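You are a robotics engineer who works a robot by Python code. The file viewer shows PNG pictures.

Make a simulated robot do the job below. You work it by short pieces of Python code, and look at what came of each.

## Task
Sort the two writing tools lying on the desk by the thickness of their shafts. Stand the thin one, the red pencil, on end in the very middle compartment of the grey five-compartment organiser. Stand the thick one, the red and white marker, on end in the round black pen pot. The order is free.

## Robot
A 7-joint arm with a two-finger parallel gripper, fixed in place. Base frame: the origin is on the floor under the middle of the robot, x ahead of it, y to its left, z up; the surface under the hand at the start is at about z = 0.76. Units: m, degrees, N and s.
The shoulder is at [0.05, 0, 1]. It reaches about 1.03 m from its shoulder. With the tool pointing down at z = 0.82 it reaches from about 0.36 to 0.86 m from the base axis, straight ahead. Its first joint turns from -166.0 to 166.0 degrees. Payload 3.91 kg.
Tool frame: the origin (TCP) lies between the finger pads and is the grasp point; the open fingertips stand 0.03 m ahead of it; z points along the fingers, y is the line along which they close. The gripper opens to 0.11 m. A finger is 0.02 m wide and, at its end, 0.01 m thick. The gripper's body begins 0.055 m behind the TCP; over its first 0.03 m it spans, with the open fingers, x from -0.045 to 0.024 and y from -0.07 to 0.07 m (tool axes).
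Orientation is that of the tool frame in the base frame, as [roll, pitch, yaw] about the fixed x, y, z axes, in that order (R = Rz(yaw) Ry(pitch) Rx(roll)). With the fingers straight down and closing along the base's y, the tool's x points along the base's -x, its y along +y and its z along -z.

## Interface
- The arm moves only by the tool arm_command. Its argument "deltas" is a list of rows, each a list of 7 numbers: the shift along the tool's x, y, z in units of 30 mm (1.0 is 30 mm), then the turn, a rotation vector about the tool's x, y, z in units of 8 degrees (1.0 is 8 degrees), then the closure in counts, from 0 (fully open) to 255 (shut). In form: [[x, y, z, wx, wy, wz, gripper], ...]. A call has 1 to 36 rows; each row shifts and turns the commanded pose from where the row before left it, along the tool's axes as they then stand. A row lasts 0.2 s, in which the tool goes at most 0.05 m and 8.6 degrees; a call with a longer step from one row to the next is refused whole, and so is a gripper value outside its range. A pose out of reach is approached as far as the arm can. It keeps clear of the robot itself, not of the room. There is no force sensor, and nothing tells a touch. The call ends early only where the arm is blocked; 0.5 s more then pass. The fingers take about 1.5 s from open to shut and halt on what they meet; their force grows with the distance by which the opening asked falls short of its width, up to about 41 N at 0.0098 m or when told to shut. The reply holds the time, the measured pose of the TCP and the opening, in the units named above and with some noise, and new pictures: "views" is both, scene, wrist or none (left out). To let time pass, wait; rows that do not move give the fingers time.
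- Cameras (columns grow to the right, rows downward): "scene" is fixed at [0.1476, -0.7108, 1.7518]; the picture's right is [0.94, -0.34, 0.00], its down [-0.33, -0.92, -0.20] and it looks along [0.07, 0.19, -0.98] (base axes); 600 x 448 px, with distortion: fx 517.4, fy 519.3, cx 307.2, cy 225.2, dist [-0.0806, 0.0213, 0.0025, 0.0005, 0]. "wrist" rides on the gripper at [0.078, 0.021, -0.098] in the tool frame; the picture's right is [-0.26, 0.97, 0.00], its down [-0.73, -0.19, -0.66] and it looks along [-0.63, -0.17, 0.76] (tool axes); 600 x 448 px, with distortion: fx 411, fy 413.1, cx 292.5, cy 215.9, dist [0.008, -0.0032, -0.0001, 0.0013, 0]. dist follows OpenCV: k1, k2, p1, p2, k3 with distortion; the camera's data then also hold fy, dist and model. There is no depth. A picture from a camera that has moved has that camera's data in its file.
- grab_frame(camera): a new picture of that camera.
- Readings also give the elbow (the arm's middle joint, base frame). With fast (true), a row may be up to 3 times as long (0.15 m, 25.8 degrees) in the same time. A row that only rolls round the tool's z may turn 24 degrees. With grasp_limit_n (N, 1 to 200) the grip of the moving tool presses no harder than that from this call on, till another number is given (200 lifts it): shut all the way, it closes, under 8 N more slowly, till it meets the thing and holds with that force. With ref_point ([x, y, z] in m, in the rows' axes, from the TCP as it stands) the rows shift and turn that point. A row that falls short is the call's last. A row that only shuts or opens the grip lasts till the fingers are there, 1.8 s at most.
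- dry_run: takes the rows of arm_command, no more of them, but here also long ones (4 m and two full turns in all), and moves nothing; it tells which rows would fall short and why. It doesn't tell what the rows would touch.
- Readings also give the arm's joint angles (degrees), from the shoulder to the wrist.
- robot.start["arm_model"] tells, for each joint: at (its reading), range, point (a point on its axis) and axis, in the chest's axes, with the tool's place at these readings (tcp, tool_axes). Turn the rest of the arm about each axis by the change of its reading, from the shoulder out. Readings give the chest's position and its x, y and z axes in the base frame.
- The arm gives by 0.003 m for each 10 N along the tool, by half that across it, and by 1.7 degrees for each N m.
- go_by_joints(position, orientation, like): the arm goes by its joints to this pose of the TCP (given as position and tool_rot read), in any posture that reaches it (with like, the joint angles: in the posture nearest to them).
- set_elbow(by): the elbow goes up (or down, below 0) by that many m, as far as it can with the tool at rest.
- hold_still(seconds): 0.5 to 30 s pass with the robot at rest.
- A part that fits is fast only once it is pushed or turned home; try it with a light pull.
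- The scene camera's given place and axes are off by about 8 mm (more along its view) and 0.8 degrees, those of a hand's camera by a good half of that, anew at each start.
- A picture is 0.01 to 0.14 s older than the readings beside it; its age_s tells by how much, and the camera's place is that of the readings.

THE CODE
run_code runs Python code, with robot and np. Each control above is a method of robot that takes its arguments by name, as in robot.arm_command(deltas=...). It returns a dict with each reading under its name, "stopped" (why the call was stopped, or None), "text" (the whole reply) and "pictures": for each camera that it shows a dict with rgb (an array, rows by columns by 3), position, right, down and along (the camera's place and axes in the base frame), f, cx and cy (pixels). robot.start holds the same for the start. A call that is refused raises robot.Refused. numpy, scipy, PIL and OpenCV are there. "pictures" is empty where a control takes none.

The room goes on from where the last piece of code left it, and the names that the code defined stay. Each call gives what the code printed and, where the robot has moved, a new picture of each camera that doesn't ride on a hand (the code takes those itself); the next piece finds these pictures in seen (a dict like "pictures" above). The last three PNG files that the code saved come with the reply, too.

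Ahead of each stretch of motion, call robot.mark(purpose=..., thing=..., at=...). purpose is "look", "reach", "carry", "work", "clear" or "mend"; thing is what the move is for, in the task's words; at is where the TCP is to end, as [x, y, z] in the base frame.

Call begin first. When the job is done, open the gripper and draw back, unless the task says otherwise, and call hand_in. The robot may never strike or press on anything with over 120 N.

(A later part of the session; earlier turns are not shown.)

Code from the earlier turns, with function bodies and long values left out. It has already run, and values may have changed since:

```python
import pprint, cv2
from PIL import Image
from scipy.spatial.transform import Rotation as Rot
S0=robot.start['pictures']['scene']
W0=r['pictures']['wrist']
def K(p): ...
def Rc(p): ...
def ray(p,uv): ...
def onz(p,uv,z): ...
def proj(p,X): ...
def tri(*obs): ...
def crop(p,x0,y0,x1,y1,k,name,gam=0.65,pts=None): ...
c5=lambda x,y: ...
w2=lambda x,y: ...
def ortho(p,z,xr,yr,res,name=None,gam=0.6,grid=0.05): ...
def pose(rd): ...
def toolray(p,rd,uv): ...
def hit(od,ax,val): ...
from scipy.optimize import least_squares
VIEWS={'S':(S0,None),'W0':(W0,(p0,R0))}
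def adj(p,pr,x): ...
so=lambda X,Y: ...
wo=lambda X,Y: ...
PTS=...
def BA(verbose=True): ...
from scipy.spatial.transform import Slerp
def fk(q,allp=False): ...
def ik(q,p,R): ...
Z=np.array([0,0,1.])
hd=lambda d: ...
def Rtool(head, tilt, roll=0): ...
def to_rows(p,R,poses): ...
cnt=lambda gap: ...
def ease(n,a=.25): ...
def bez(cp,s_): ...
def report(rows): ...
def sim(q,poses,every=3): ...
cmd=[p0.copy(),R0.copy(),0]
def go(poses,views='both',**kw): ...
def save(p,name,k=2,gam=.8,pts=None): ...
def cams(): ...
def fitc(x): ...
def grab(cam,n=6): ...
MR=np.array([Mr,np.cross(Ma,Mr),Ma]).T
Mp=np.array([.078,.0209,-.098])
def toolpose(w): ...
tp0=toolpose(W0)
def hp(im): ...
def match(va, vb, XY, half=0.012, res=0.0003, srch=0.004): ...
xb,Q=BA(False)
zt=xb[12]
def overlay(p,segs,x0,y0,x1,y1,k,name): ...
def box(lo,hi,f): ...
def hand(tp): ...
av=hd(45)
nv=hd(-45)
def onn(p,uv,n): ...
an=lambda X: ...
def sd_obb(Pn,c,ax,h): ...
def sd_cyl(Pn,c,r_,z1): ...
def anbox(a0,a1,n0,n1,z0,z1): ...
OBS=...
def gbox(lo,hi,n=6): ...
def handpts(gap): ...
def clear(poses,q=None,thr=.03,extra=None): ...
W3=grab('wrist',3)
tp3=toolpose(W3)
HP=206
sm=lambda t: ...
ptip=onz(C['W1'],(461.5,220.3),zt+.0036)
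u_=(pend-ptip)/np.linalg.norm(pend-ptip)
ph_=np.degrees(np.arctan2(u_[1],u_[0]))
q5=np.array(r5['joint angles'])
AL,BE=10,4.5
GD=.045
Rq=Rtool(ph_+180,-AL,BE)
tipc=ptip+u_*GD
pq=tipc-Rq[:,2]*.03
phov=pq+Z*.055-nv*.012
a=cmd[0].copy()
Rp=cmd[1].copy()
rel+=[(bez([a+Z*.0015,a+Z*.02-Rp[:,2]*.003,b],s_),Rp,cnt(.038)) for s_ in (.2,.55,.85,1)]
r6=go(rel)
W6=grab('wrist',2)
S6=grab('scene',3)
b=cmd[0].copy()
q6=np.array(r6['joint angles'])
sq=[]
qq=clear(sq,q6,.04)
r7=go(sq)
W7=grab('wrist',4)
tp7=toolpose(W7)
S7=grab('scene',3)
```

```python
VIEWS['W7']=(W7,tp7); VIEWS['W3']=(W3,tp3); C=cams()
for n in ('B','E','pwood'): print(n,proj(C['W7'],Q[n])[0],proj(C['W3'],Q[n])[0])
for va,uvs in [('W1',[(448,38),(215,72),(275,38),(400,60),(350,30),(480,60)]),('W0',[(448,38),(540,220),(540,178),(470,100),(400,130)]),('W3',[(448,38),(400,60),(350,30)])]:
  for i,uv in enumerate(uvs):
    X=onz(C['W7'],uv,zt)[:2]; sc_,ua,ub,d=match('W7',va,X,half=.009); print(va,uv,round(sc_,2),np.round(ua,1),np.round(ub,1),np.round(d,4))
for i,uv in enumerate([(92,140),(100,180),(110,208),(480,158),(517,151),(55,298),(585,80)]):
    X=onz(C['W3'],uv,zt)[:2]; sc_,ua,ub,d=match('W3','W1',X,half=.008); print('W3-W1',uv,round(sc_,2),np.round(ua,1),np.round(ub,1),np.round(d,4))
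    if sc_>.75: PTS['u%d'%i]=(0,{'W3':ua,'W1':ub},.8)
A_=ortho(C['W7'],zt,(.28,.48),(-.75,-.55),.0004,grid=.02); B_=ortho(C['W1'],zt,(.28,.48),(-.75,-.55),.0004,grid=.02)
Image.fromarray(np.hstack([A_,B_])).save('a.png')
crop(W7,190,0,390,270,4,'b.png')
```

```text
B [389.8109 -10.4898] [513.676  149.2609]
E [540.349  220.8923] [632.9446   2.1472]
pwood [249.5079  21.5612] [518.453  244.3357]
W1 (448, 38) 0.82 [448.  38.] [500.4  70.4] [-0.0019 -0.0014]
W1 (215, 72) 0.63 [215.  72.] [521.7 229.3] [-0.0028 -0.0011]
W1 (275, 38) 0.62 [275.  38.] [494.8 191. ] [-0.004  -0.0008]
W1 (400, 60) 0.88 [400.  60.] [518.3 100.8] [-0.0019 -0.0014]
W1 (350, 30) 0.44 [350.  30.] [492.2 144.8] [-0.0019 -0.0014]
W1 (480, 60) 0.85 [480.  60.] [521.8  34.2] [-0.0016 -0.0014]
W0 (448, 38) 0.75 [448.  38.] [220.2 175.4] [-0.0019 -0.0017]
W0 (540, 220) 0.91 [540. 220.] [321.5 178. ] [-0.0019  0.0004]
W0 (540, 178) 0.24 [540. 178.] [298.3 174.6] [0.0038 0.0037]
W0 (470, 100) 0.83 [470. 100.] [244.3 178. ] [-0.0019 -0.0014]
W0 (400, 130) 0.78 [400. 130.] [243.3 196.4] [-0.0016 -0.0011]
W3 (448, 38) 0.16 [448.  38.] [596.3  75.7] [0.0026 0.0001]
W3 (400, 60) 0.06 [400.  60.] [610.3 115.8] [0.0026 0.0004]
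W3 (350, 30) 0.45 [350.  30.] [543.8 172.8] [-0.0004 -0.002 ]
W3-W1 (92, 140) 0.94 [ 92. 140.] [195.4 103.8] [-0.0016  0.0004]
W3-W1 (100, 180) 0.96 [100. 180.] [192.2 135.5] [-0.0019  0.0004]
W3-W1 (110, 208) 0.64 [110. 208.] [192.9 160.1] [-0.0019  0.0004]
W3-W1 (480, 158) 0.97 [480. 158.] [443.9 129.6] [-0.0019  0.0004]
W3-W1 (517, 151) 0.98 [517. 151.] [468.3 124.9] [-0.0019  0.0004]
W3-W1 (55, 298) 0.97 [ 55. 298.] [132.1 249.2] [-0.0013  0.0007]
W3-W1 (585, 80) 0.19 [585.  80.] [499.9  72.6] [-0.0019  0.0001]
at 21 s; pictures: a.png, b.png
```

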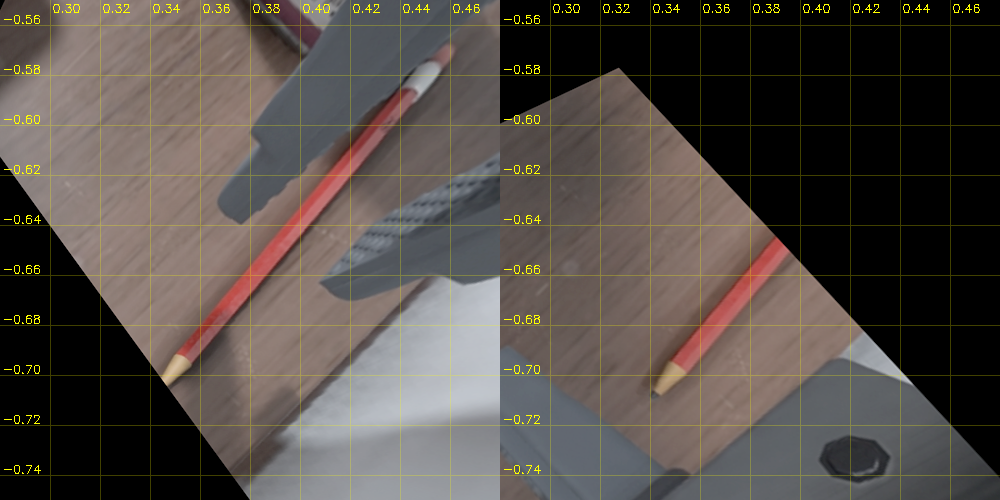

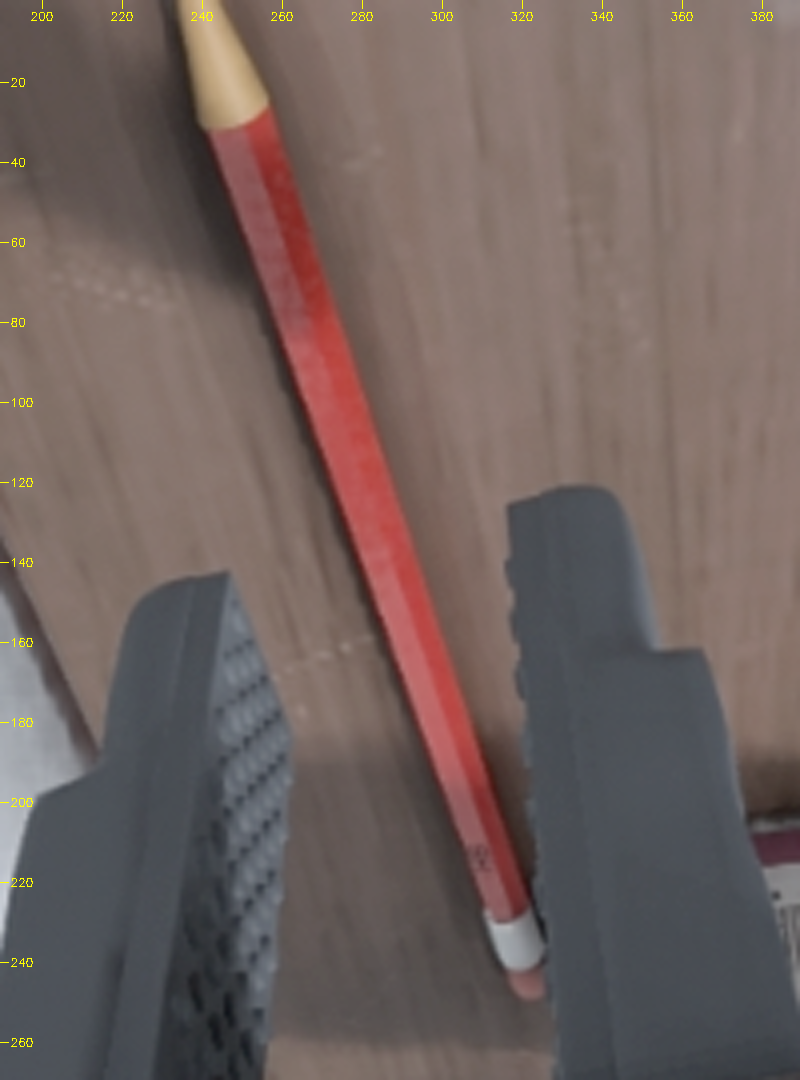

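```python
for va,uvs in [('W1',[(448,38),(400,60),(480,60)]),('W0',[(540,220),(470,100),(400,130)])]:
  for i,uv in enumerate(uvs):
    X=onz(C['W7'],uv,zt)[:2]; sc_,ua,ub,d=match('W7',va,X,half=.009); PTS['v%s%d'%(va,i)]=(0,{'W7':ua,va:ub},.9)
PTS['pwood'][1].update({'W7':(248.6,30.3),'W3':(520.5,245)}); PTS['pwood']=(.0058,PTS['pwood'][1],1.2)
PTS['ferr']=(.0055,{'W7':(316.5,229),'S':(421,226.8)},1.)
FT=[(.11,1,1,(438.7,96.5),1.),(.11,1,-1,(141.5,167.5),1.),(.11,-1,-1,(164.3,205),1.),(.046,1,1,(345.7,118.5),1.),(.046,1,-1,(219.3,148.7),1.),(.046,-1,-1,(237.3,189),1.),(.024,1,1,(316,125.5),1.),(.024,1,-1,(246.8,142),1.),(.024,-1,-1,(263,184),1.2)]
def BA2(tipsig=.001):
    names=list(PTS); wv=[k for k in VIEWS if k!='S']; n0=17+6*len(wv)
    X0=[tri(*[(C[v],uv) for v,uv in PTS[n][1].items()])[0] for n in names]
    x0=np.r_[xb[:15],.0005,.03,np.zeros(6*len(wv)),np.ravel(X0)]
    def getV(x):
        V={'S':adj(S0,None,x)}
        for j,k in enumerate(wv):
            e=x[17+6*j:23+6*j]; pp,RR=VIEWS[k][1]; pp=pp+e[:3]; RR=Rot.from_rotvec(e[3:]).as_matrix()@RR
            q=dict(VIEWS[k][0]); q['position']=pp+RR@(Mp+x[6:9]); q['right'],q['down'],q['along']=(RR@Rot.from_rotvec(x[9:12]).as_matrix()@MR).T; V[k]=q
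        q=dict(W0); q['position']=Mp+x[6:9]; q['right'],q['down'],q['along']=(Rot.from_rotvec(x[9:12]).as_matrix()@MR).T; V['T']=q
        return V
    def res(x,det=False):
        V=getV(x); e=x[17:n0].reshape(-1,6)
        o=[x[0:3]/np.array([.006,.006,.009]),x[3:6]/np.radians(.6),x[6:9]/.0035,x[9:12]/np.radians(.4),[(x[12]-.76)/.008,(x[13]-.0095)/.001,(x[14]-.009)/.001,(x[15]-.0003)/.0006,(x[16]-.03)/tipsig],e[:,:3].ravel()/.0005,e[:,3:].ravel()/np.radians(.08)]
        D={}; Xs=x[n0:].reshape(-1,3)
        for v in VIEWS:
            idx=[i for i,n in enumerate(names) if v in PTS[n][1]]
            if not idx: continue
            E=proj(V[v],Xs[idx])-np.array([PTS[names[i]][1][v] for i in idx]); o.append((E/np.array([PTS[names[i]][2] for i in idx])[:,None]).ravel()); D[v]=E
        o.append([(Xs[i,2]-x[12]-PTS[n][0])/(.0002 if PTS[n][0]==0 else .0012) for i,n in enumerate(names) if PTS[n][0] is not None])
        E=proj(V['T'],[(sx*x[13],sy*(g/2+x[15]),x[16]) for g,sx,sy,_,_ in FT])-np.array([f[3] for f in FT]); o.append(E.ravel()); D['T']=E
        E=proj(V['S'],[tp0[0]+tp0[1]@np.array([s_*x[13],-.055-x[14],x[16]]) for s_ in (1,-1)])-np.array([(186,211.7),(201,205.5)]); o.append(E.ravel()/1.5); D['ST']=E
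        return D if det else np.concatenate(o)
    sol=least_squares(res,x0,x_scale=0.005,loss='soft_l1',f_scale=2,max_nfev=40); x=sol.x; cov=np.linalg.inv(sol.jac.T@sol.jac)
    print('scene',x[:3],np.degrees(x[3:6]),'wrist',x[6:9],np.degrees(x[9:12]),'\ndesk z %.4f +- %.4f'%(x[12],np.sqrt(cov[12,12])),'w,t,pad,tip',x[13:17],'desk+tip %.4f +- %.4f'%(x[12]+x[16],np.sqrt(cov[12,12]+cov[16,16]+2*cov[12,16])),'cost',sol.cost)
    print({k:round(float(np.sqrt((E**2).mean())),2) for k,E in res(x,True).items()}); print({k:np.round(x[17+6*j:20+6*j]*1000,1).tolist() for j,k in enumerate(wv)})
    return x,{n:x[n0+3*i:n0+3*i+3] for i,n in enumerate(names)},getV(x)
x2,Q2,C2=BA2(.002)
z2=x2[12]
for uv in [(248.6,30.3),(279,110),(316.5,229),(322.5,247.5)]: print(uv,onz(C2['W7'],uv,z2+.0037))
print('tip',onz(C2['W1'],(461.5,220.3),z2+.0037),onz(C2['W1'],(599,173.8),z2+.0037),'end',onz(C2['S'],(423.7,215.5),z2+.0037))
print('width',np.linalg.norm(onz(C2['W7'],(271.3,112),z2+.0037)-onz(C2['W7'],(286.2,108),z2+.0037)))
print({n:Q2[n] for n in ('mSE','mNE','mSW','mNW','sock2a')}, 'edge',onz(C2['W7'],(190,133),z2)@nv,onz(C2['W7'],(212,187),z2)@nv,onz(C2['S'],(426.3,381),Q2['sock2b'][2])@nv)
```

```text
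scene [0.0009 0.0017 0.0024] [ 0.4461 -0.6764 -0.3281] wrist [ 0.0026  0.0019 -0.0045] [-0.2708  0.4765 -0.1635] 
desk z 0.7577 +- 0.0014 w,t,pad,tip [0.0097 0.0089 0.0008 0.0303] desk+tip 0.7880 +- 0.0009 cost 11.994474577564151
{'S': 0.25, 'W0': 0.18, 'W1': 0.23, 'W2': 0.15, 'W7': 0.31, 'W3': 0.3, 'T': 0.28, 'ST': 0.46}
{'W0': [-0.1, -0.0, -0.1], 'W1': [0.0, 0.2, 0.1], 'W2': [0.5, -0.1, -0.1], 'W7': [0.1, 0.0, 0.0], 'W3': [-0.6, -0.2, 0.1]}
(248.6, 30.3) [ 0.3506 -0.6946  0.7614]
(279, 110) [ 0.3759 -0.6625  0.7614]
(316.5, 229) [ 0.44   -0.5896  0.7614]
(322.5, 247.5) [ 0.4544 -0.5731  0.7614]
tip [ 0.339  -0.7074  0.7614] [ 0.3909 -0.6463  0.7614] end [ 0.4532 -0.5726  0.7614]
width 0.007746646886891151
{'mSE': array([ 0.1932, -0.5553,  0.8448]), 'mNE': array([ 0.239 , -0.5116,  0.8476]), 'mSW': array([ 0.1688, -0.5236,  0.8202]), 'mNW': array([ 0.2093, -0.4836,  0.8264]), 'sock2a': array([ 0.292 , -0.8293,  0.8869])} edge 0.784649361760425 0.7863758066227673 0.7991081881596065
at 21 s; pictures: none, as the robot has not moved
```

```python
def redline(p,cam,rows_,z):
    im=p['rgb'].astype(float); red=(im[...,0]-im[...,1])/(im.sum(2)/3+20); out=[]
    for v in rows_:
        m=np.where(red[v,200:340]>.38)[0]
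        if len(m)>4: out.append(onz(cam,(200+(m.min()+m.max())/2,v),z))
    return np.array(out)
L=redline(W7,C2['W7'],range(40,215,5),z2+.0034); c_=L.mean(0); d_=np.linalg.svd(L-c_)[2][0]; d_*=np.sign(d_[0]); 
print(c_,np.degrees(np.arctan2(d_[1],d_[0])),np.std(np.cross(L-c_,d_)[:,2]))
zt=z2; xb=x2[:15].copy(); u_=d_; ph_=np.degrees(np.arctan2(d_[1],d_[0]))
ptip=c_+d_*((np.array([.339,-.7074,c_[2]])-c_)@d_); pend=c_+d_*((np.array([.4538,-.5729,c_[2]])-c_)@d_); PL=np.linalg.norm(pend-ptip); print(ptip,pend,PL)
off=(tp7[0]+pose(r7)[0])/2-cmd[0]; cmd[0]=cmd[0]+off; print(off)
Rq=Rtool(ph_+180,-AL,BE); tipc=ptip+u_*GD; tipc[2]=zt+.0033; pq=tipc-Rq[:,2]*.0303
a=cmd[0].copy(); sl=Slerp([0,1],Rot.from_matrix([cmd[1],Rq]))
seq=[(bez([a,pq+Z*.02-nv*.0015,pq],s_),sl(s_).as_matrix(),cnt(.024-.006*min(1,s_*1.5))) for s_ in (.1,.32,.56,.78,.93,1)]
clear(seq,np.array(r7['joint angles']),.03)
r8=go(seq)
W8=grab('wrist',4); tp8=toolpose(W8); print(tp8[0]-cmd[0]); S8=grab('scene',3)
save(W8,'a.png'); crop(W8,200,60,400,300,5,'b.png')
```

```text
[ 0.3854 -0.6531  0.7611] 49.78465658578492 0.00014322820698685728
[ 0.3393 -0.7076  0.7611] [ 0.4535 -0.5726  0.7611] 0.1768293349679552
[ 0.0003 -0.0011 -0.0024]
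finger-desk 0@5  body-wall 10@5  wrist-wall 14@5  body-sock1 24@3  flange-wall 24@5  forearm-wall 26@5
rows 6 max step mm 13.0 max turn 0.0
clock: 22.4
position: [0.3645, -0.675, 0.7911]
tool_rot: [-175.3, 9.8, -129.6]
finger_gap: 0.0179
joint angles: [81.4, 63.4, 27.5, 61.4, -15.7, 59.6, -110.1]
elbow: [0.1284, -0.3827, 1.1557]
joints allow a turn about the tool's z of: [310.0, -70.0]
chest position: [-0.0003, 0.0001, 0.9993]
chest axes: [[1.0, 0.0, 0.0], [0.0, 1.0, 0.0], [0.0, 0.0, 1.0]]
stopped None err mm [1.3513 0.779  0.3613] deg [-0.2123  0.008  -0.1997]
[0.0006 0.0003 0.0009]
at 22 s; pictures: scene, a.png, b.png
```

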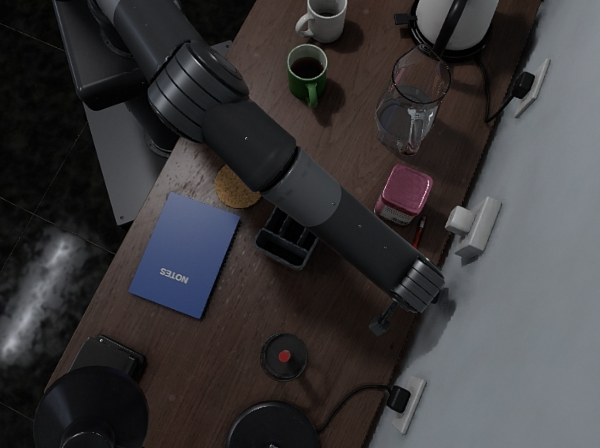

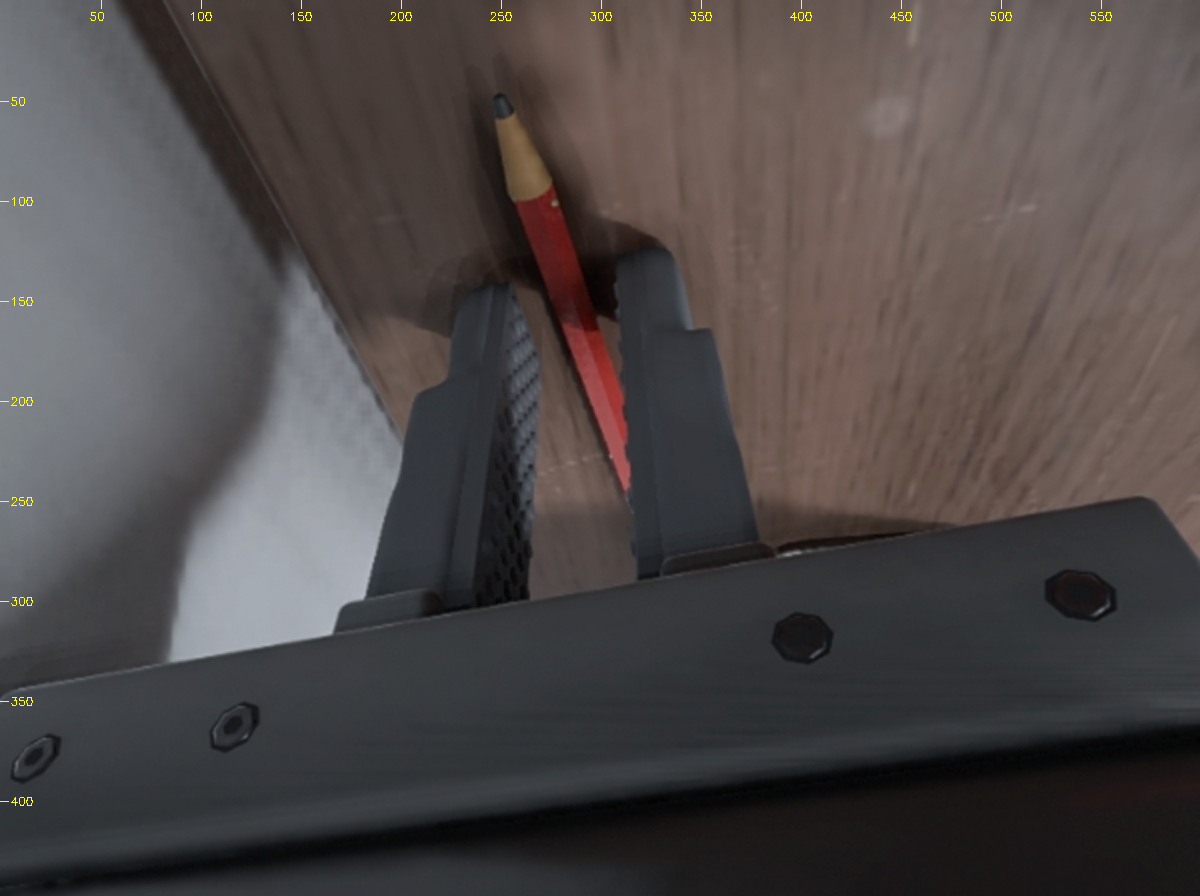

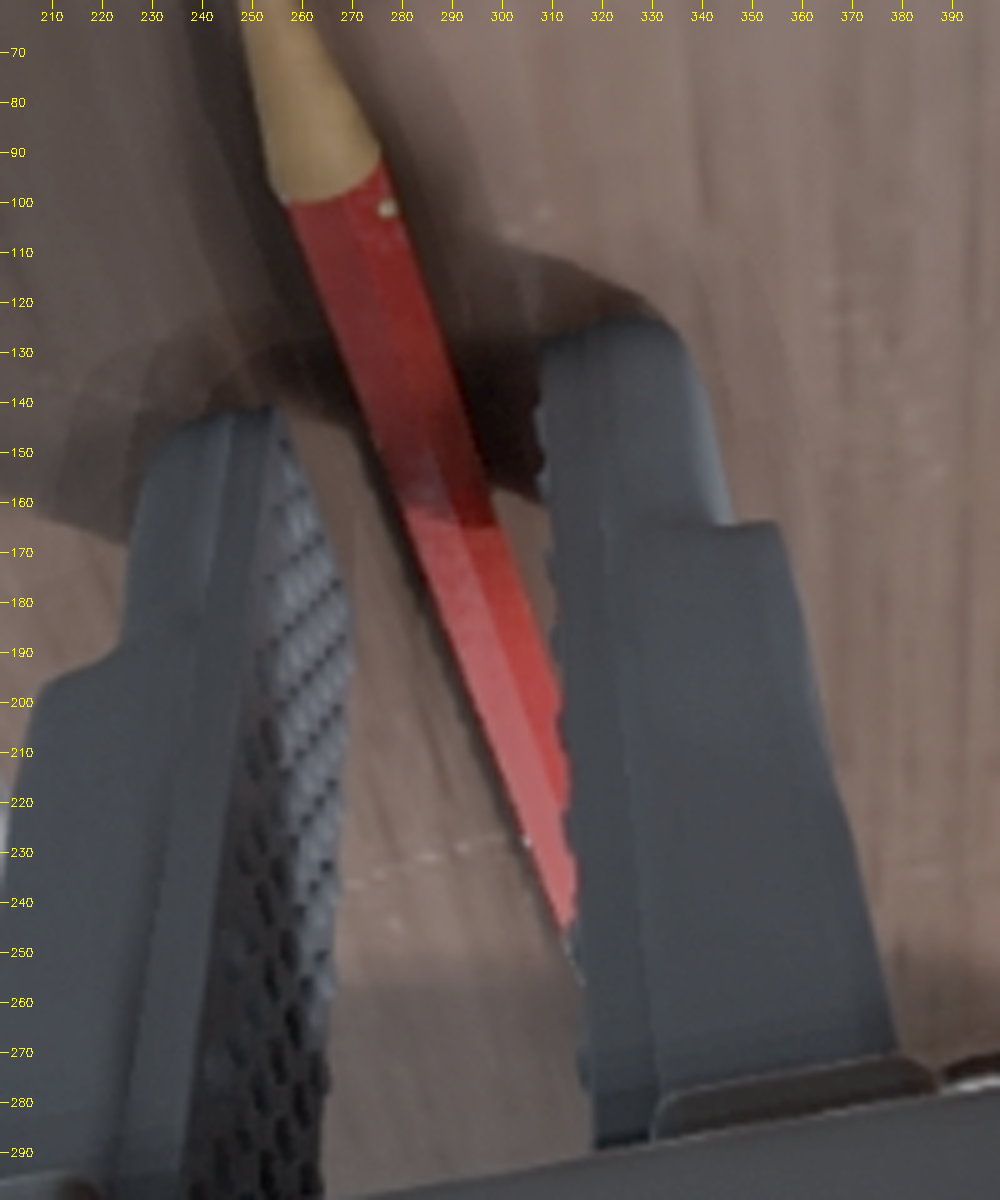

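```python
a=cmd[0].copy()
seq=[(a-Z*.0006,Rq,cnt(.010)),(a-Z*.0013,Rq,255),(a-Z*.0013,Rq,255),(a-Z*.0013,Rq,255),(a-Z*.0013,Rq,255)]
r9=go(seq,grasp_limit_n=25)
W9=grab('wrist',4); tp9=toolpose(W9); print(tp9[0]-cmd[0])
save(W9,'a.png'); crop(W9,200,30,400,270,5,'b.png')
```

```text
rows 5 max step mm 0.7 max turn 0.0
clock: 24.4
position: [0.3627, -0.6753, 0.7931]
tool_rot: [-175.4, 9.9, -129.6]
finger_gap: 0.0065
joint angles: [81.4, 63.4, 27.4, 61.4, -15.7, 59.6, -110.0]
elbow: [0.1267, -0.3845, 1.1566]
joints allow a turn about the tool's z of: [310.0, -70.0]
chest position: [-0.0004, 0.0002, 0.9993]
chest axes: [[1.0, 0.0, 0.0001], [0.0, 1.0, -0.0001], [-0.0001, 0.0001, 1.0]]
stopped None err mm [-0.4487  0.479   3.6613] deg [-0.0725  0.0203 -0.1826]
[-0.0007  0.0001  0.0039]
at 24 s; pictures: scene, a.png, b.png
```

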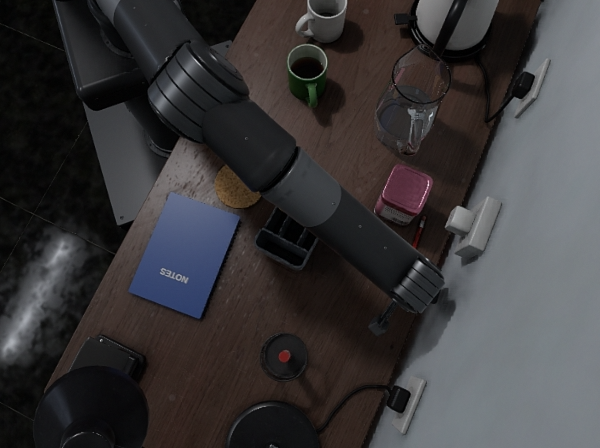

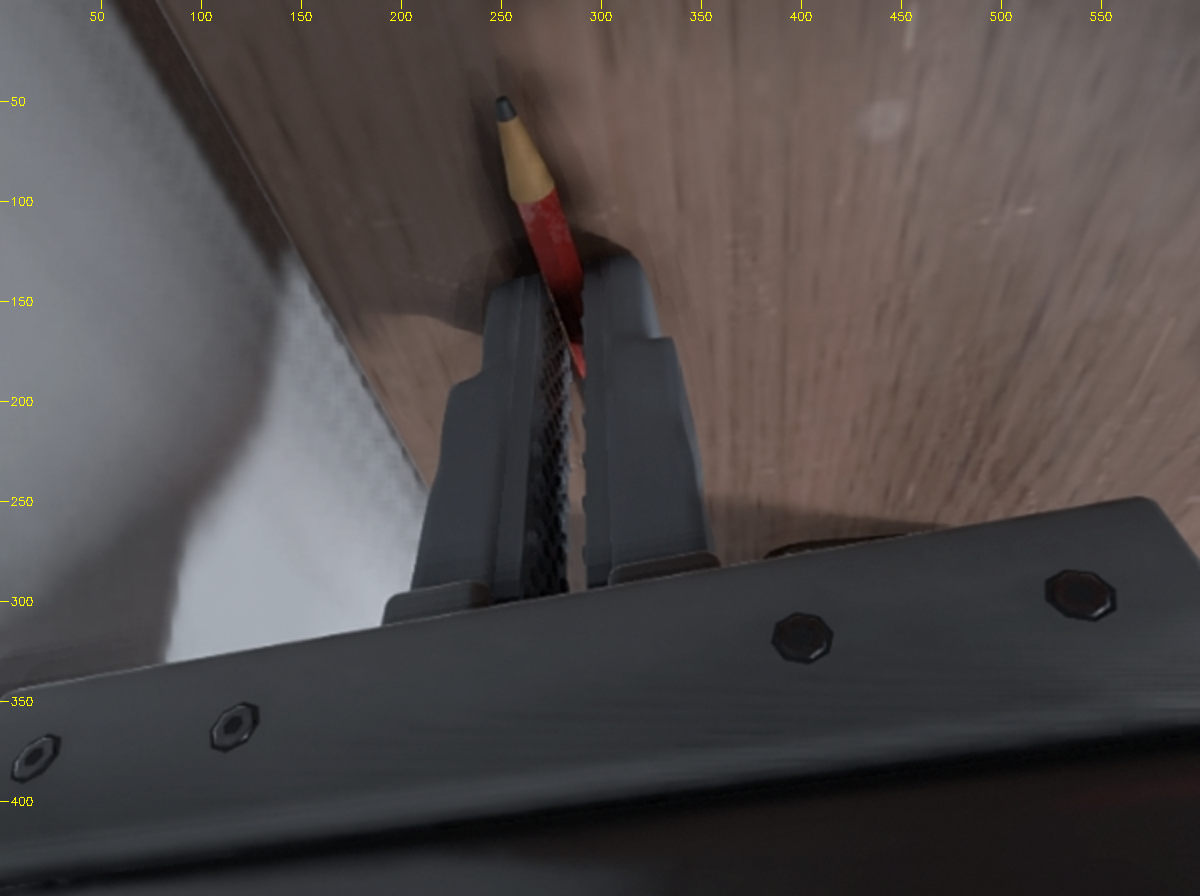

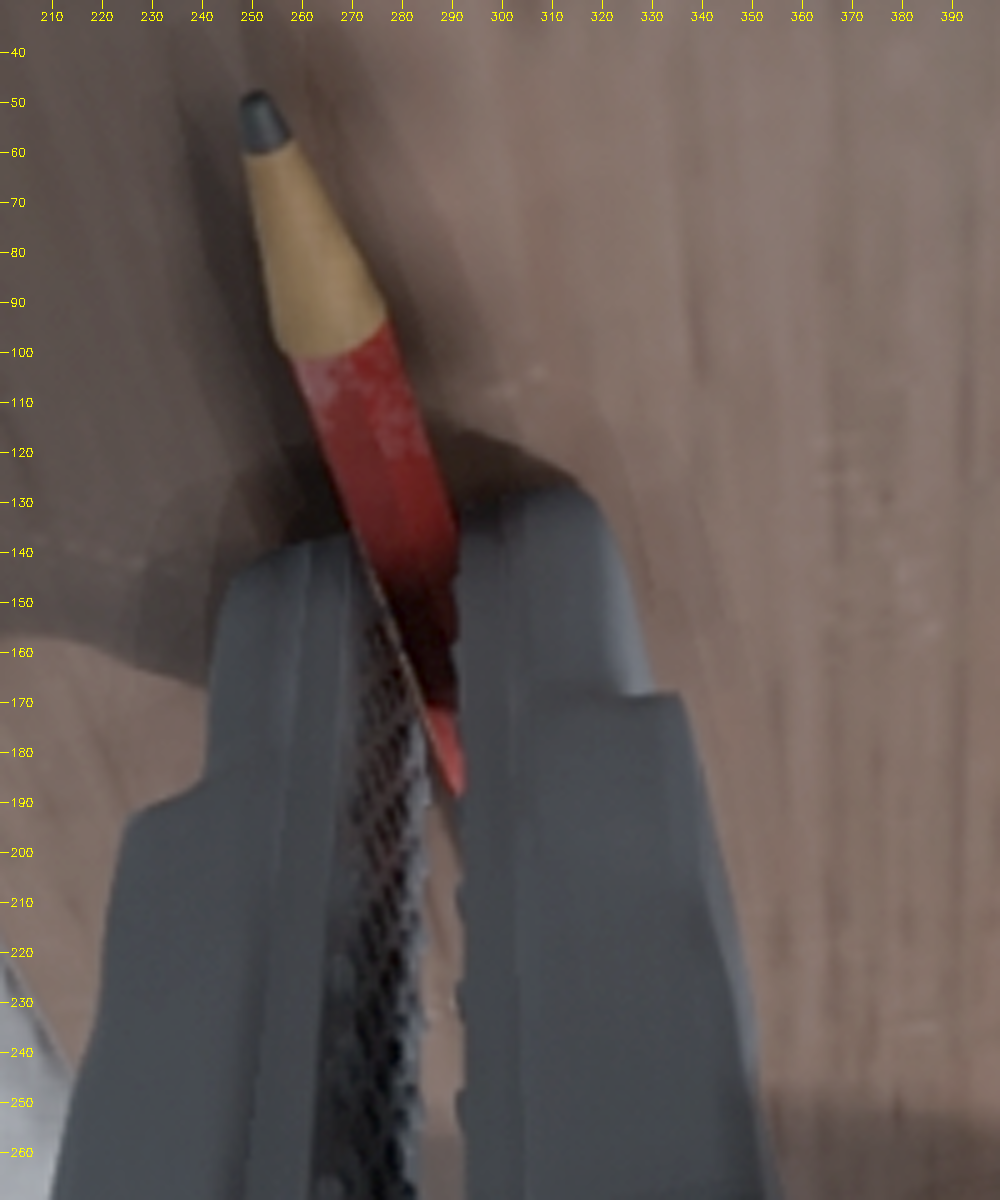

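```python
def gray(im):
    g=cv2.cvtColor(im,cv2.COLOR_RGB2GRAY).astype(np.float32); g=cv2.GaussianBlur(g,(0,0),.8)/(cv2.GaussianBlur(g,(0,0),6)+1); return np.clip((g-1)*900+128,0,255).astype(np.uint8)
g8,g9=gray(W8['rgb']),gray(W9['rgb'])
mask=np.zeros(g8.shape,np.uint8); cv2.fillPoly(mask,[np.array([(310,8),(590,8),(590,235),(400,245),(370,110),(310,100)]),np.array([(125,8),(215,8),(225,115),(175,115)])],255)
f8=cv2.goodFeaturesToTrack(g8,120,.02,10,mask=mask,blockSize=9); f9,st,er=cv2.calcOpticalFlowPyrLK(g8,g9,f8,None,winSize=(25,25),maxLevel=1)
f8,f9=f8[st[:,0]==1,0],f9[st[:,0]==1,0]
c8=adj(W8,tp8,xb); X8=np.array([onz(c8,tuple(u),zt) for u in f8])
def rr(e):
    q=dict(c8); q['position']=c8['position']+e[:3]; q['right'],q['down'],q['along']=(Rot.from_rotvec(e[3:]).as_matrix()@Rc(c8)).T; return (proj(q,X8)-f9).ravel()
s_=least_squares(rr,np.zeros(6),x_scale=.001,loss='soft_l1',f_scale=.2); print(len(f8),'camera moved mm',s_.x[:3]*1000,'deg',np.degrees(s_.x[3:]),np.median(abs(s_.fun)))
print('tip moved mm',(s_.x[:3]+np.cross(s_.x[3:],tipc-c8['position']))*1000,'reported',(tp9[0]-tp8[0])*1000)
Tc=C2['T']
def tline(y,z0):
    return [(np.array([x,y,z0]),np.array([x+.002,y,z0])) for x in np.arange(-.0097,.008,.002)]
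overlay(dict(Tc,rgb=W9['rgb']),tline(-.004,.0303)+tline(.004,.0303),230,80,330,210,9,'a.png')
overlay(dict(Tc,rgb=W8['rgb']),tline(-.0098,.0303)+tline(.0098,.0303),230,80,330,210,9,'b.png')
```

```text
120 camera moved mm [-0.5225  0.1151 -0.5688] deg [ 0.1017  0.0622 -0.1119] 0.0387576771397562
tip moved mm [-0.5376  0.1447 -0.566 ] reported [-1.2552 -0.188   1.6498]
at 24 s; pictures: a.png, b.png
```

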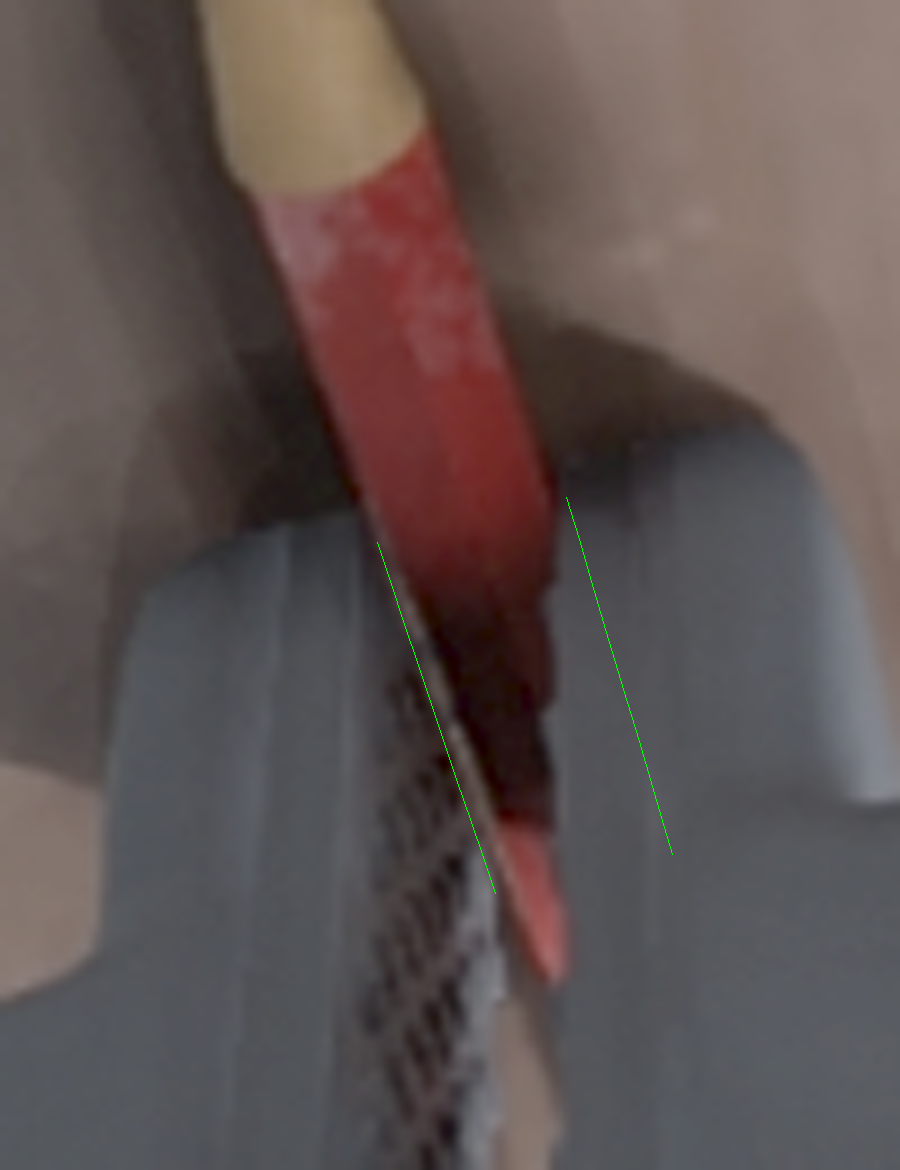

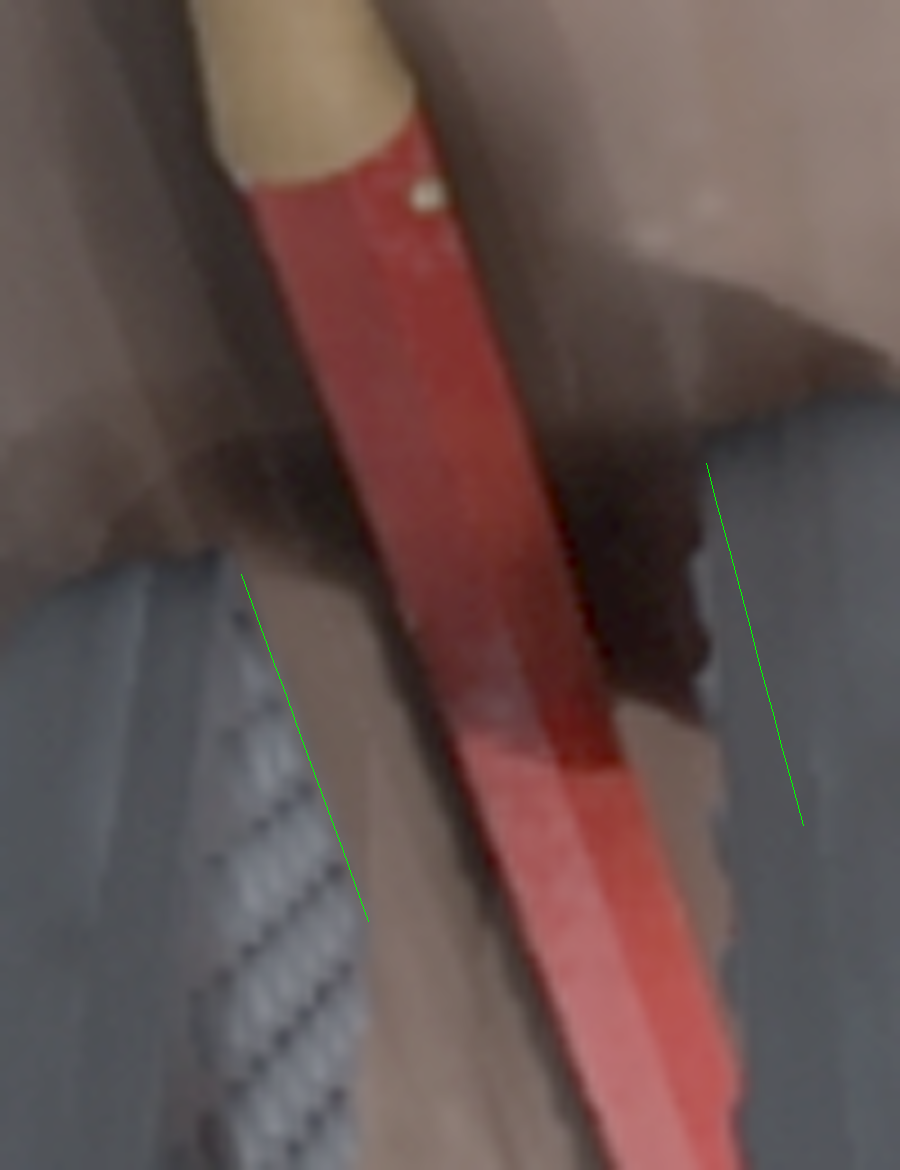

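```python
q9=np.array(r9['joint angles']); gz=.0295
pdir=Rq.T@u_; print(pdir); LL=PL-GD
heldp=(np.array([0,0,gz])+np.linspace(-GD,LL,25)[:,None]*pdir,.004)
MC=np.mean([Q2[n] for n in ('mSE','mNE','mSW','mNW')],0); print('middle',MC)
G0=cmd[0]+Rq[:,2]*gz
def ppath(HQ,N=24):
    Gh=np.r_[MC[:2],.873+LL]; sq=[]
    for s_ in ease(N,.2):
        t=np.clip((s_-.1)/.88,0,1); t=.55*t+.45*sm(t)
        R=Rtool(ph_+180+(HQ-ph_-180)*t,-AL+90*t,BE*(1-t))
        G=bez([G0,G0+Z*.09-nv*.008-av*.03,G0+Z*.2-nv*.08-av*.07,Gh+Z*.03+nv*.06-av*.01,Gh],s_); sq.append((G-R[:,2]*gz,R,255))
    return sq
for HQ in (232,240,248):
    sq=ppath(HQ); print('HQ',HQ); report(to_rows(cmd[0],cmd[1],sq)); sim(q9,sq,4)
    qq=clear([(p,R,cnt(.0065)) for p,R,_ in sq],q9,.035,extra=heldp)
    s2=[(sq[-1][0]-Z*d,sq[-1][1],cnt(.03)) for d in (.05,.1,.113)]; clear(s2,qq,.05); sim(qq,s2[-1:])
    print(robot.dry_run(deltas=to_rows(cmd[0],cmd[1],sq+s2))['text'])
print(np.array([an(p+R@heldp[0][-1]) for p,R,_ in sq]))
```

```text
[-0.9848 -0.      0.1736]
middle [ 0.2026 -0.5185  0.8347]
HQ 232
rows 24 max step mm 21.2 max turn 6.3
0 [  81.   64.   28.   61.  -16.   60. -110.] tcp [ 0.362 -0.676  0.793] wrist [ 0.327 -0.693  0.994] elbow [ 0.126 -0.385  1.156]
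4 [  82.   58.   27.   64.  -16.   62. -110.] tcp [ 0.343 -0.678  0.845] wrist [ 0.315 -0.687  1.048] elbow [ 0.117 -0.369  1.193]
8 [  77.   43.   18.   78.  -27.   55. -100.] tcp [ 0.311 -0.657  0.92 ] wrist [ 0.329 -0.617  1.12 ] elbow [ 0.133 -0.305  1.28 ]
12 [ 63.  31.   5.  95. -49.  50. -79.] tcp [ 0.28  -0.614  0.98 ] wrist [ 0.352 -0.516  1.146] elbow [ 0.164 -0.22   1.342]
16 [ 49.  24.  -5. 110. -76.  58. -53.] tcp [ 0.253 -0.559  1.015] wrist [ 0.362 -0.418  1.116] elbow [ 0.183 -0.16   1.367]
20 [ 42.  24.  -8. 122. -91.  70. -35.] tcp [ 0.229 -0.508  1.016] wrist [ 0.352 -0.351  1.06 ] elbow [ 0.199 -0.143  1.368]
23 [ 41.  24.  -9. 125. -93.  73. -31.] tcp [ 0.22  -0.496  1.01 ] wrist [ 0.345 -0.337  1.046] elbow [ 0.203 -0.142  1.367]
held-tin -11@7  held-desk 2@0  finger-desk 3@0  body-wall 10@0  held-org 13@23  wrist-wall 15@0  flange-wall 25@0  body-sock1 26@0  forearm-wall 26@0  wrist-jug 27@21
wrist-jug 8@1  wrist-mug 11@2  forearm-jug 20@2  body-org 21@2  forearm-mug 23@2  finger-org 26@2
0 [ 42.  39.  -8. 124. -95.  73. -17.] tcp [ 0.22  -0.496  0.897] wrist [ 0.345 -0.337  0.933] elbow [ 0.267 -0.2    1.302]
every row is in reach
HQ 240
rows 24 max step mm 21.2 max turn 6.3
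0 [  81.   64.   28.   61.  -16.   60. -110.] tcp [ 0.362 -0.676  0.793] wrist [ 0.327 -0.693  0.994] elbow [ 0.126 -0.385  1.156]
4 [  82.   58.   27.   64.  -17.   62. -110.] tcp [ 0.343 -0.678  0.845] wrist [ 0.315 -0.687  1.048] elbow [ 0.117 -0.369  1.193]
8 [  78.   43.   19.   78.  -27.   55. -101.] tcp [ 0.31  -0.657  0.92 ] wrist [ 0.327 -0.616  1.12 ] elbow [ 0.13  -0.305  1.281]
12 [ 64.  29.   6.  96. -50.  47. -81.] tcp [ 0.279 -0.613  0.98 ] wrist [ 0.343 -0.51   1.146] elbow [ 0.158 -0.216  1.346]
16 [ 50.  22.  -5. 114. -81.  53. -52.] tcp [ 0.251 -0.557  1.015] wrist [ 0.344 -0.406  1.116] elbow [ 0.172 -0.151  1.375]
20 [  44.   21.   -8.  127. -100.   66.  -32.] tcp [ 0.225 -0.506  1.016] wrist [ 0.326 -0.333  1.06 ] elbow [ 0.182 -0.133  1.378]
23 [  43.   21.   -8.  130. -102.   69.  -28.] tcp [ 0.217 -0.493  1.01 ] wrist [ 0.318 -0.319  1.046] elbow [ 0.186 -0.133  1.377]
held-tin -13@6  held-desk 2@0  finger-desk 3@0  body-wall 10@0  held-org 13@23  wrist-wall 15@0  flange-wall 25@0  body-sock1 26@0  forearm-wall 26@0
wrist-mug 3@2  body-org 15@2  forearm-mug 15@2  finger-org 26@2  wrist-jug 39@1
0 [  43.   37.   -8.  129. -106.   72.  -12.] tcp [ 0.217 -0.493  0.897] wrist [ 0.318 -0.319  0.933] elbow [ 0.255 -0.199  1.311]
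every row is in reach
HQ 248
rows 24 max step mm 21.3 max turn 6.4
0 [  81.   64.   28.   61.  -16.   60. -110.] tcp [ 0.362 -0.676  0.793] wrist [ 0.327 -0.693  0.994] elbow [ 0.126 -0.385  1.156]
4 [  82.   58.   27.   64.  -17.   62. -110.] tcp [ 0.343 -0.678  0.845] wrist [ 0.315 -0.688  1.048] elbow [ 0.117 -0.369  1.193]
8 [  78.   43.   20.   79.  -28.   54. -103.] tcp [ 0.31  -0.657  0.92 ] wrist [ 0.325 -0.616  1.12 ] elbow [ 0.128 -0.305  1.281]
12 [ 66.  29.   6.  98. -51.  44. -84.] tcp [ 0.278 -0.613  0.98 ] wrist [ 0.335 -0.505  1.146] elbow [ 0.151 -0.212  1.351]
16 [ 51.  20.  -5. 117. -87.  47. -51.] tcp [ 0.248 -0.556  1.015] wrist [ 0.325 -0.395  1.116] elbow [ 0.16  -0.142  1.382]
20 [  46.   18.   -7.  132. -110.   63.  -28.] tcp [ 0.222 -0.504  1.016] wrist [ 0.298 -0.319  1.06 ] elbow [ 0.165 -0.125  1.386]
23 [  45.   19.   -7.  135. -112.   66.  -24.] tcp [ 0.213 -0.492  1.01 ] wrist [ 0.289 -0.304  1.046] elbow [ 0.168 -0.126  1.385]
held-tin -16@6  held-desk 2@0  finger-desk 3@0  body-wall 10@0  held-org 13@23  wrist-wall 15@0  flange-wall 25@0  body-sock1 26@0  forearm-wall 26@0
wrist-mug 3@2  body-org 12@2  forearm-mug 15@2  finger-org 26@2
0 [  46.   36.   -7.  134. -117.   72.   -7.] tcp [ 0.213 -0.492  0.897] wrist [ 0.289 -0.304  0.933] elbow [ 0.241 -0.201  1.318]
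every row is in reach
[[-0.0855  0.7252  0.7638]
 [-0.0879  0.7242  0.771 ]
 [-0.0916  0.7223  0.7821]
 [-0.0966  0.7187  0.7973]
 [-0.1026  0.712   0.8089]
 [-0.109   0.7035  0.8191]
 [-0.1156  0.6935  0.8279]
 [-0.1225  0.6822  0.8355]
 [-0.1299  0.67    0.8421]
 [-0.1379  0.657   0.8477]
 [-0.1463  0.6435  0.8527]
 [-0.1551  0.6298  0.8572]
 [-0.1642  0.6161  0.8614]
 [-0.1734  0.6026  0.8654]
 [-0.1824  0.5894  0.8692]
 [-0.191   0.5767  0.8728]
 [-0.199   0.5646  0.876 ]
 [-0.2062  0.5529  0.8784]
 [-0.2124  0.5417  0.8797]
 [-0.2176  0.5312  0.8796]
 [-0.2213  0.5227  0.8781]
 [-0.2236  0.5166  0.876 ]
 [-0.2238  0.5121  0.8741]
 [-0.2234  0.5099  0.873 ]]
at 24 s; pictures: scene
```

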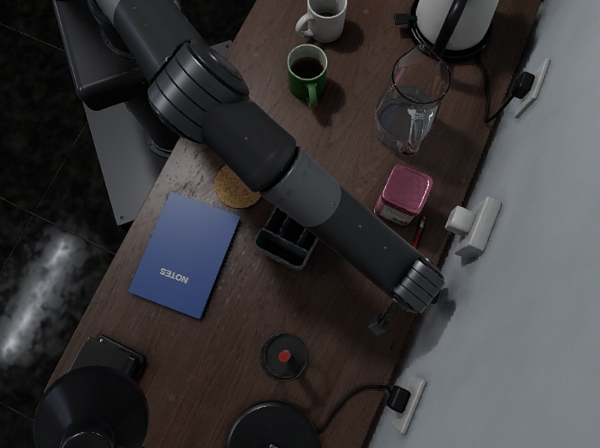

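```python
C=C2
def circ(obs,x0):
    f=lambda x:np.array([np.linalg.norm(onz(C[v],uv,x[2])[:2]-x[:2])-x[3] for v,L in obs for uv in L]); s=least_squares(f,x0); return s.x,np.abs(s.fun).max()
ring=lambda c,rx,ry:[(c[0]+rx*np.cos(t),c[1]+ry*np.sin(t)) for t in np.linspace(0,6.28,8,endpoint=False)]
print('mug',circ([('S',ring((307.2,62.5),19.8,18.6)),('W0',[(531,140),(545,138.5),(560,145),(564.5,157),(559,172)])],[.32,-.25,.85,.04]))
print('jug base',onz(C['S'],(404,122),zt),onz(C['W0'],(403,237),zt),'rim at z',[(z,onz(C['S'],(421,73.5),z)[:2]) for z in (.92,.95,.98)])
HQ=240; TF=72
Rf=Rtool(HQ,TF); dn=Rf@pdir
Eb=np.r_[MC[:2],0]+hd(256)*.004; Eh=Eb+Z*.876
Et=heldp[0][-1]; E0=cmd[0]+Rq@Et
sq=[]
for s_ in ease(24,.2):
    t=np.clip((s_-.1)/.88,0,1); t=.55*t+.45*sm(t)
    R=Rtool(ph_+180+(HQ-ph_-180)*t,-AL+(TF+AL)*t,BE*(1-t))
    E=bez([E0,E0+Z*.06-av*.03,E0+Z*.08-av*.15+nv*.005,Eh+Z*.025+nv*.10,Eh+Z*.025+nv*.03,Eh],s_); sq.append((E-R@Et,R,255))
report(to_rows(cmd[0],cmd[1],sq)); sim(q9,sq,3)
qq=clear([(p,R,cnt(.0065)) for p,R,_ in sq],q9,.035,extra=heldp)
s2=[(sq[-1][0]-Z*d,sq[-1][1],cnt(.03)) for d in (.05,.1,.116)]; clear(s2,qq,.05); sim(qq,s2[-1:])
print(robot.dry_run(deltas=to_rows(cmd[0],cmd[1],sq+s2))['text'])
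print(np.array([np.r_[an(p+R@Et),an(p),OBS['tin'](p+heldp[0]@R.T).min()] for p,R,_ in sq]))
```

```text
mug (array([ 0.3323, -0.2282,  0.8518,  0.0394]), np.float64(0.001325739993821455))
jug base [ 0.4936 -0.375   0.7577] [ 0.5033 -0.3711  0.7577] rim at z [(0.92, array([ 0.5023, -0.3536])), (0.95, array([ 0.4896, -0.3664])), (0.98, array([ 0.4769, -0.3792]))]
rows 24 max step mm 23.4 max turn 5.7
0 [  81.   64.   27.   61.  -16.   60. -110.] tcp [ 0.362 -0.677  0.792] wrist [ 0.327 -0.694  0.993] elbow [ 0.126 -0.385  1.155]
3 [  83.   63.   28.   58.  -15.   63. -112.] tcp [ 0.347 -0.691  0.816] wrist [ 0.312 -0.708  1.017] elbow [ 0.119 -0.385  1.159]
6 [  82.   57.   24.   60.  -21.   63. -111.] tcp [ 0.314 -0.71   0.873] wrist [ 0.305 -0.699  1.078] elbow [ 0.12  -0.364  1.201]
9 [  79.   46.   18.   71.  -29.   57. -106.] tcp [ 0.28  -0.704  0.933] wrist [ 0.304 -0.655  1.13 ] elbow [ 0.125 -0.32   1.264]
12 [ 72.  34.   9.  87. -43.  49. -93.] tcp [ 0.251 -0.668  0.985] wrist [ 0.308 -0.575  1.158] elbow [ 0.139 -0.252  1.327]
15 [ 60.  24.  -1. 104. -66.  45. -72.] tcp [ 0.23  -0.612  1.018] wrist [ 0.312 -0.481  1.153] elbow [ 0.152 -0.181  1.368]
18 [ 51.  19.  -6. 118. -87.  52. -49.] tcp [ 0.217 -0.554  1.028] wrist [ 0.311 -0.397  1.12 ] elbow [ 0.155 -0.138  1.385]
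21 [ 48.  18.  -7. 126. -98.  59. -37.] tcp [ 0.209 -0.518  1.019] wrist [ 0.307 -0.35   1.084] elbow [ 0.161 -0.129  1.386]
23 [ 48.  18.  -7. 127. -98.  60. -36.] tcp [ 0.206 -0.514  1.016] wrist [ 0.304 -0.345  1.079] elbow [ 0.161 -0.129  1.386]
held-desk 2@0  finger-desk 2@0  body-wall 10@1  held-tin 12@5  wrist-wall 14@1  held-org 16@23  flange-wall 24@1  body-sock1 26@0  forearm-wall 26@1
body-org 18@2  finger-org 25@2  wrist-mug 43@2  wrist-jug 46@1
0 [  48.   33.   -7.  128. -106.   62.  -18.] tcp [ 0.206 -0.514  0.9  ] wrist [ 0.304 -0.345  0.963] elbow [ 0.225 -0.198  1.329]
every row is in reach
[[-0.0859  0.7255  0.7632 -0.2225  0.7346  0.7922  0.0204]
 [-0.0894  0.7255  0.7688 -0.2261  0.7346  0.7978  0.0204]
 [-0.096   0.7254  0.777  -0.2326  0.7346  0.8059  0.0203]
 [-0.1063  0.7248  0.7871 -0.243   0.734   0.8161  0.0198]
 [-0.1203  0.7231  0.7985 -0.2554  0.7325  0.8342  0.018 ]
 [-0.1354  0.7195  0.8094 -0.2679  0.7293  0.8533  0.0157]
 [-0.1503  0.714   0.8197 -0.2794  0.7241  0.873   0.023 ]
 [-0.1646  0.7064  0.8295 -0.2889  0.7168  0.893   0.0354]
 [-0.1776  0.6966  0.839  -0.296   0.7073  0.913   0.0485]
 [-0.1892  0.6849  0.848  -0.3001  0.6957  0.9326  0.06  ]
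 [-0.199   0.6713  0.8565 -0.3013  0.6821  0.9514  0.0699]
 [-0.2072  0.6562  0.8643 -0.2996  0.6668  0.969   0.078 ]
 [-0.2136  0.64    0.8714 -0.2951  0.6501  0.9848  0.0845]
 [-0.2185  0.6231  0.8775 -0.2883  0.6323  0.9985  0.0897]
 [-0.222   0.6059  0.8825 -0.2797  0.6141  1.0098  0.096 ]
 [-0.2243  0.5889  0.8862 -0.2698  0.5957  1.0184  0.1038]
 [-0.2257  0.5725  0.8885 -0.2592  0.5777  1.0243  0.1124]
 [-0.2264  0.5571  0.8891 -0.2485  0.5605  1.0273  0.1214]
 [-0.2267  0.543   0.8882 -0.2383  0.5447  1.0277  0.1301]
 [-0.2268  0.5309  0.8857 -0.2293  0.5308  1.0257  0.138 ]
 [-0.2268  0.5222  0.8824 -0.2227  0.5208  1.0224  0.1438]
 [-0.2268  0.5166  0.8794 -0.2186  0.5144  1.0191  0.1477]
 [-0.2268  0.5134  0.8771 -0.2174  0.5109  1.0168  0.15  ]
 [-0.2268  0.512   0.876  -0.2174  0.5094  1.0157  0.1511]]
at 24 s; pictures: scene
```

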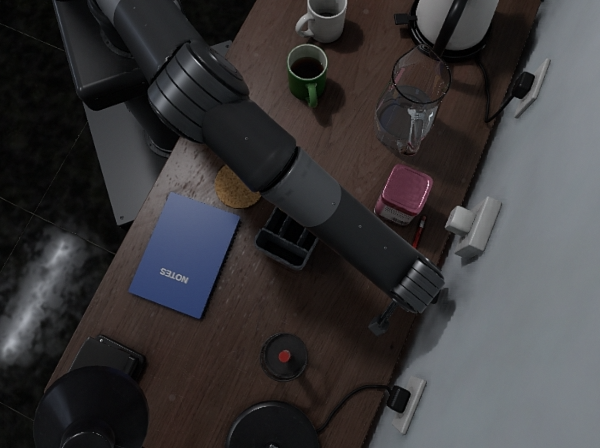

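```python
def pp_(s_):
    t=np.clip((s_-.1)/.88,0,1); t=.55*t+.45*sm(t)
    R=Rtool(ph_+180+(HQ-ph_-180)*t,-AL+(TF+AL)*t,BE*(1-t))
    E=bez([E0,E0+Z*.06-av*.03,E0+Z*.08-av*.15+nv*.005,Eh+Z*.025+nv*.10,Eh+Z*.025+nv*.03,Eh],s_); return (E-R@Et,R,255)
robot.mark(purpose='carry',thing='red pencil',at=(sq[-1][0]-Z*.115).tolist())
r10=go([pp_(s_) for s_ in (.015,.045,.085,.115)])
W10=grab('wrist',3); tp10=toolpose(W10); print(tp10[0]-cmd[0]); S10=grab('scene',3)
crop(W10,200,30,400,270,5,'a.png'); crop(S10,340,170,500,340,6,'b.png',pts=proj(C2['S'],[tp10[0]+tp10[1]@Et]))
```

```text
rows 4 max step mm 14.1 max turn 0.8
clock: 25.7
position: [0.345, -0.6938, 0.8226]
tool_rot: [-175.5, 9.4, -129.6]
finger_gap: 0.0066
joint angles: [82.4, 62.5, 27.5, 58.2, -15.5, 63.7, -111.7]
elbow: [0.1192, -0.3834, 1.164]
joints allow a turn about the tool's z of: [310.0, -70.0]
chest position: [-0.0003, 0.0, 0.9993]
chest axes: [[1.0, 0.0, -0.0001], [0.0, 1.0, 0.0001], [0.0001, -0.0001, 1.0]]
stopped None err mm [ 0.7186 -0.5167  0.9724] deg [ 0.1851 -0.1348 -0.2031]
[-0.0003  0.001   0.0004]
at 26 s; pictures: scene, a.png, b.png
```

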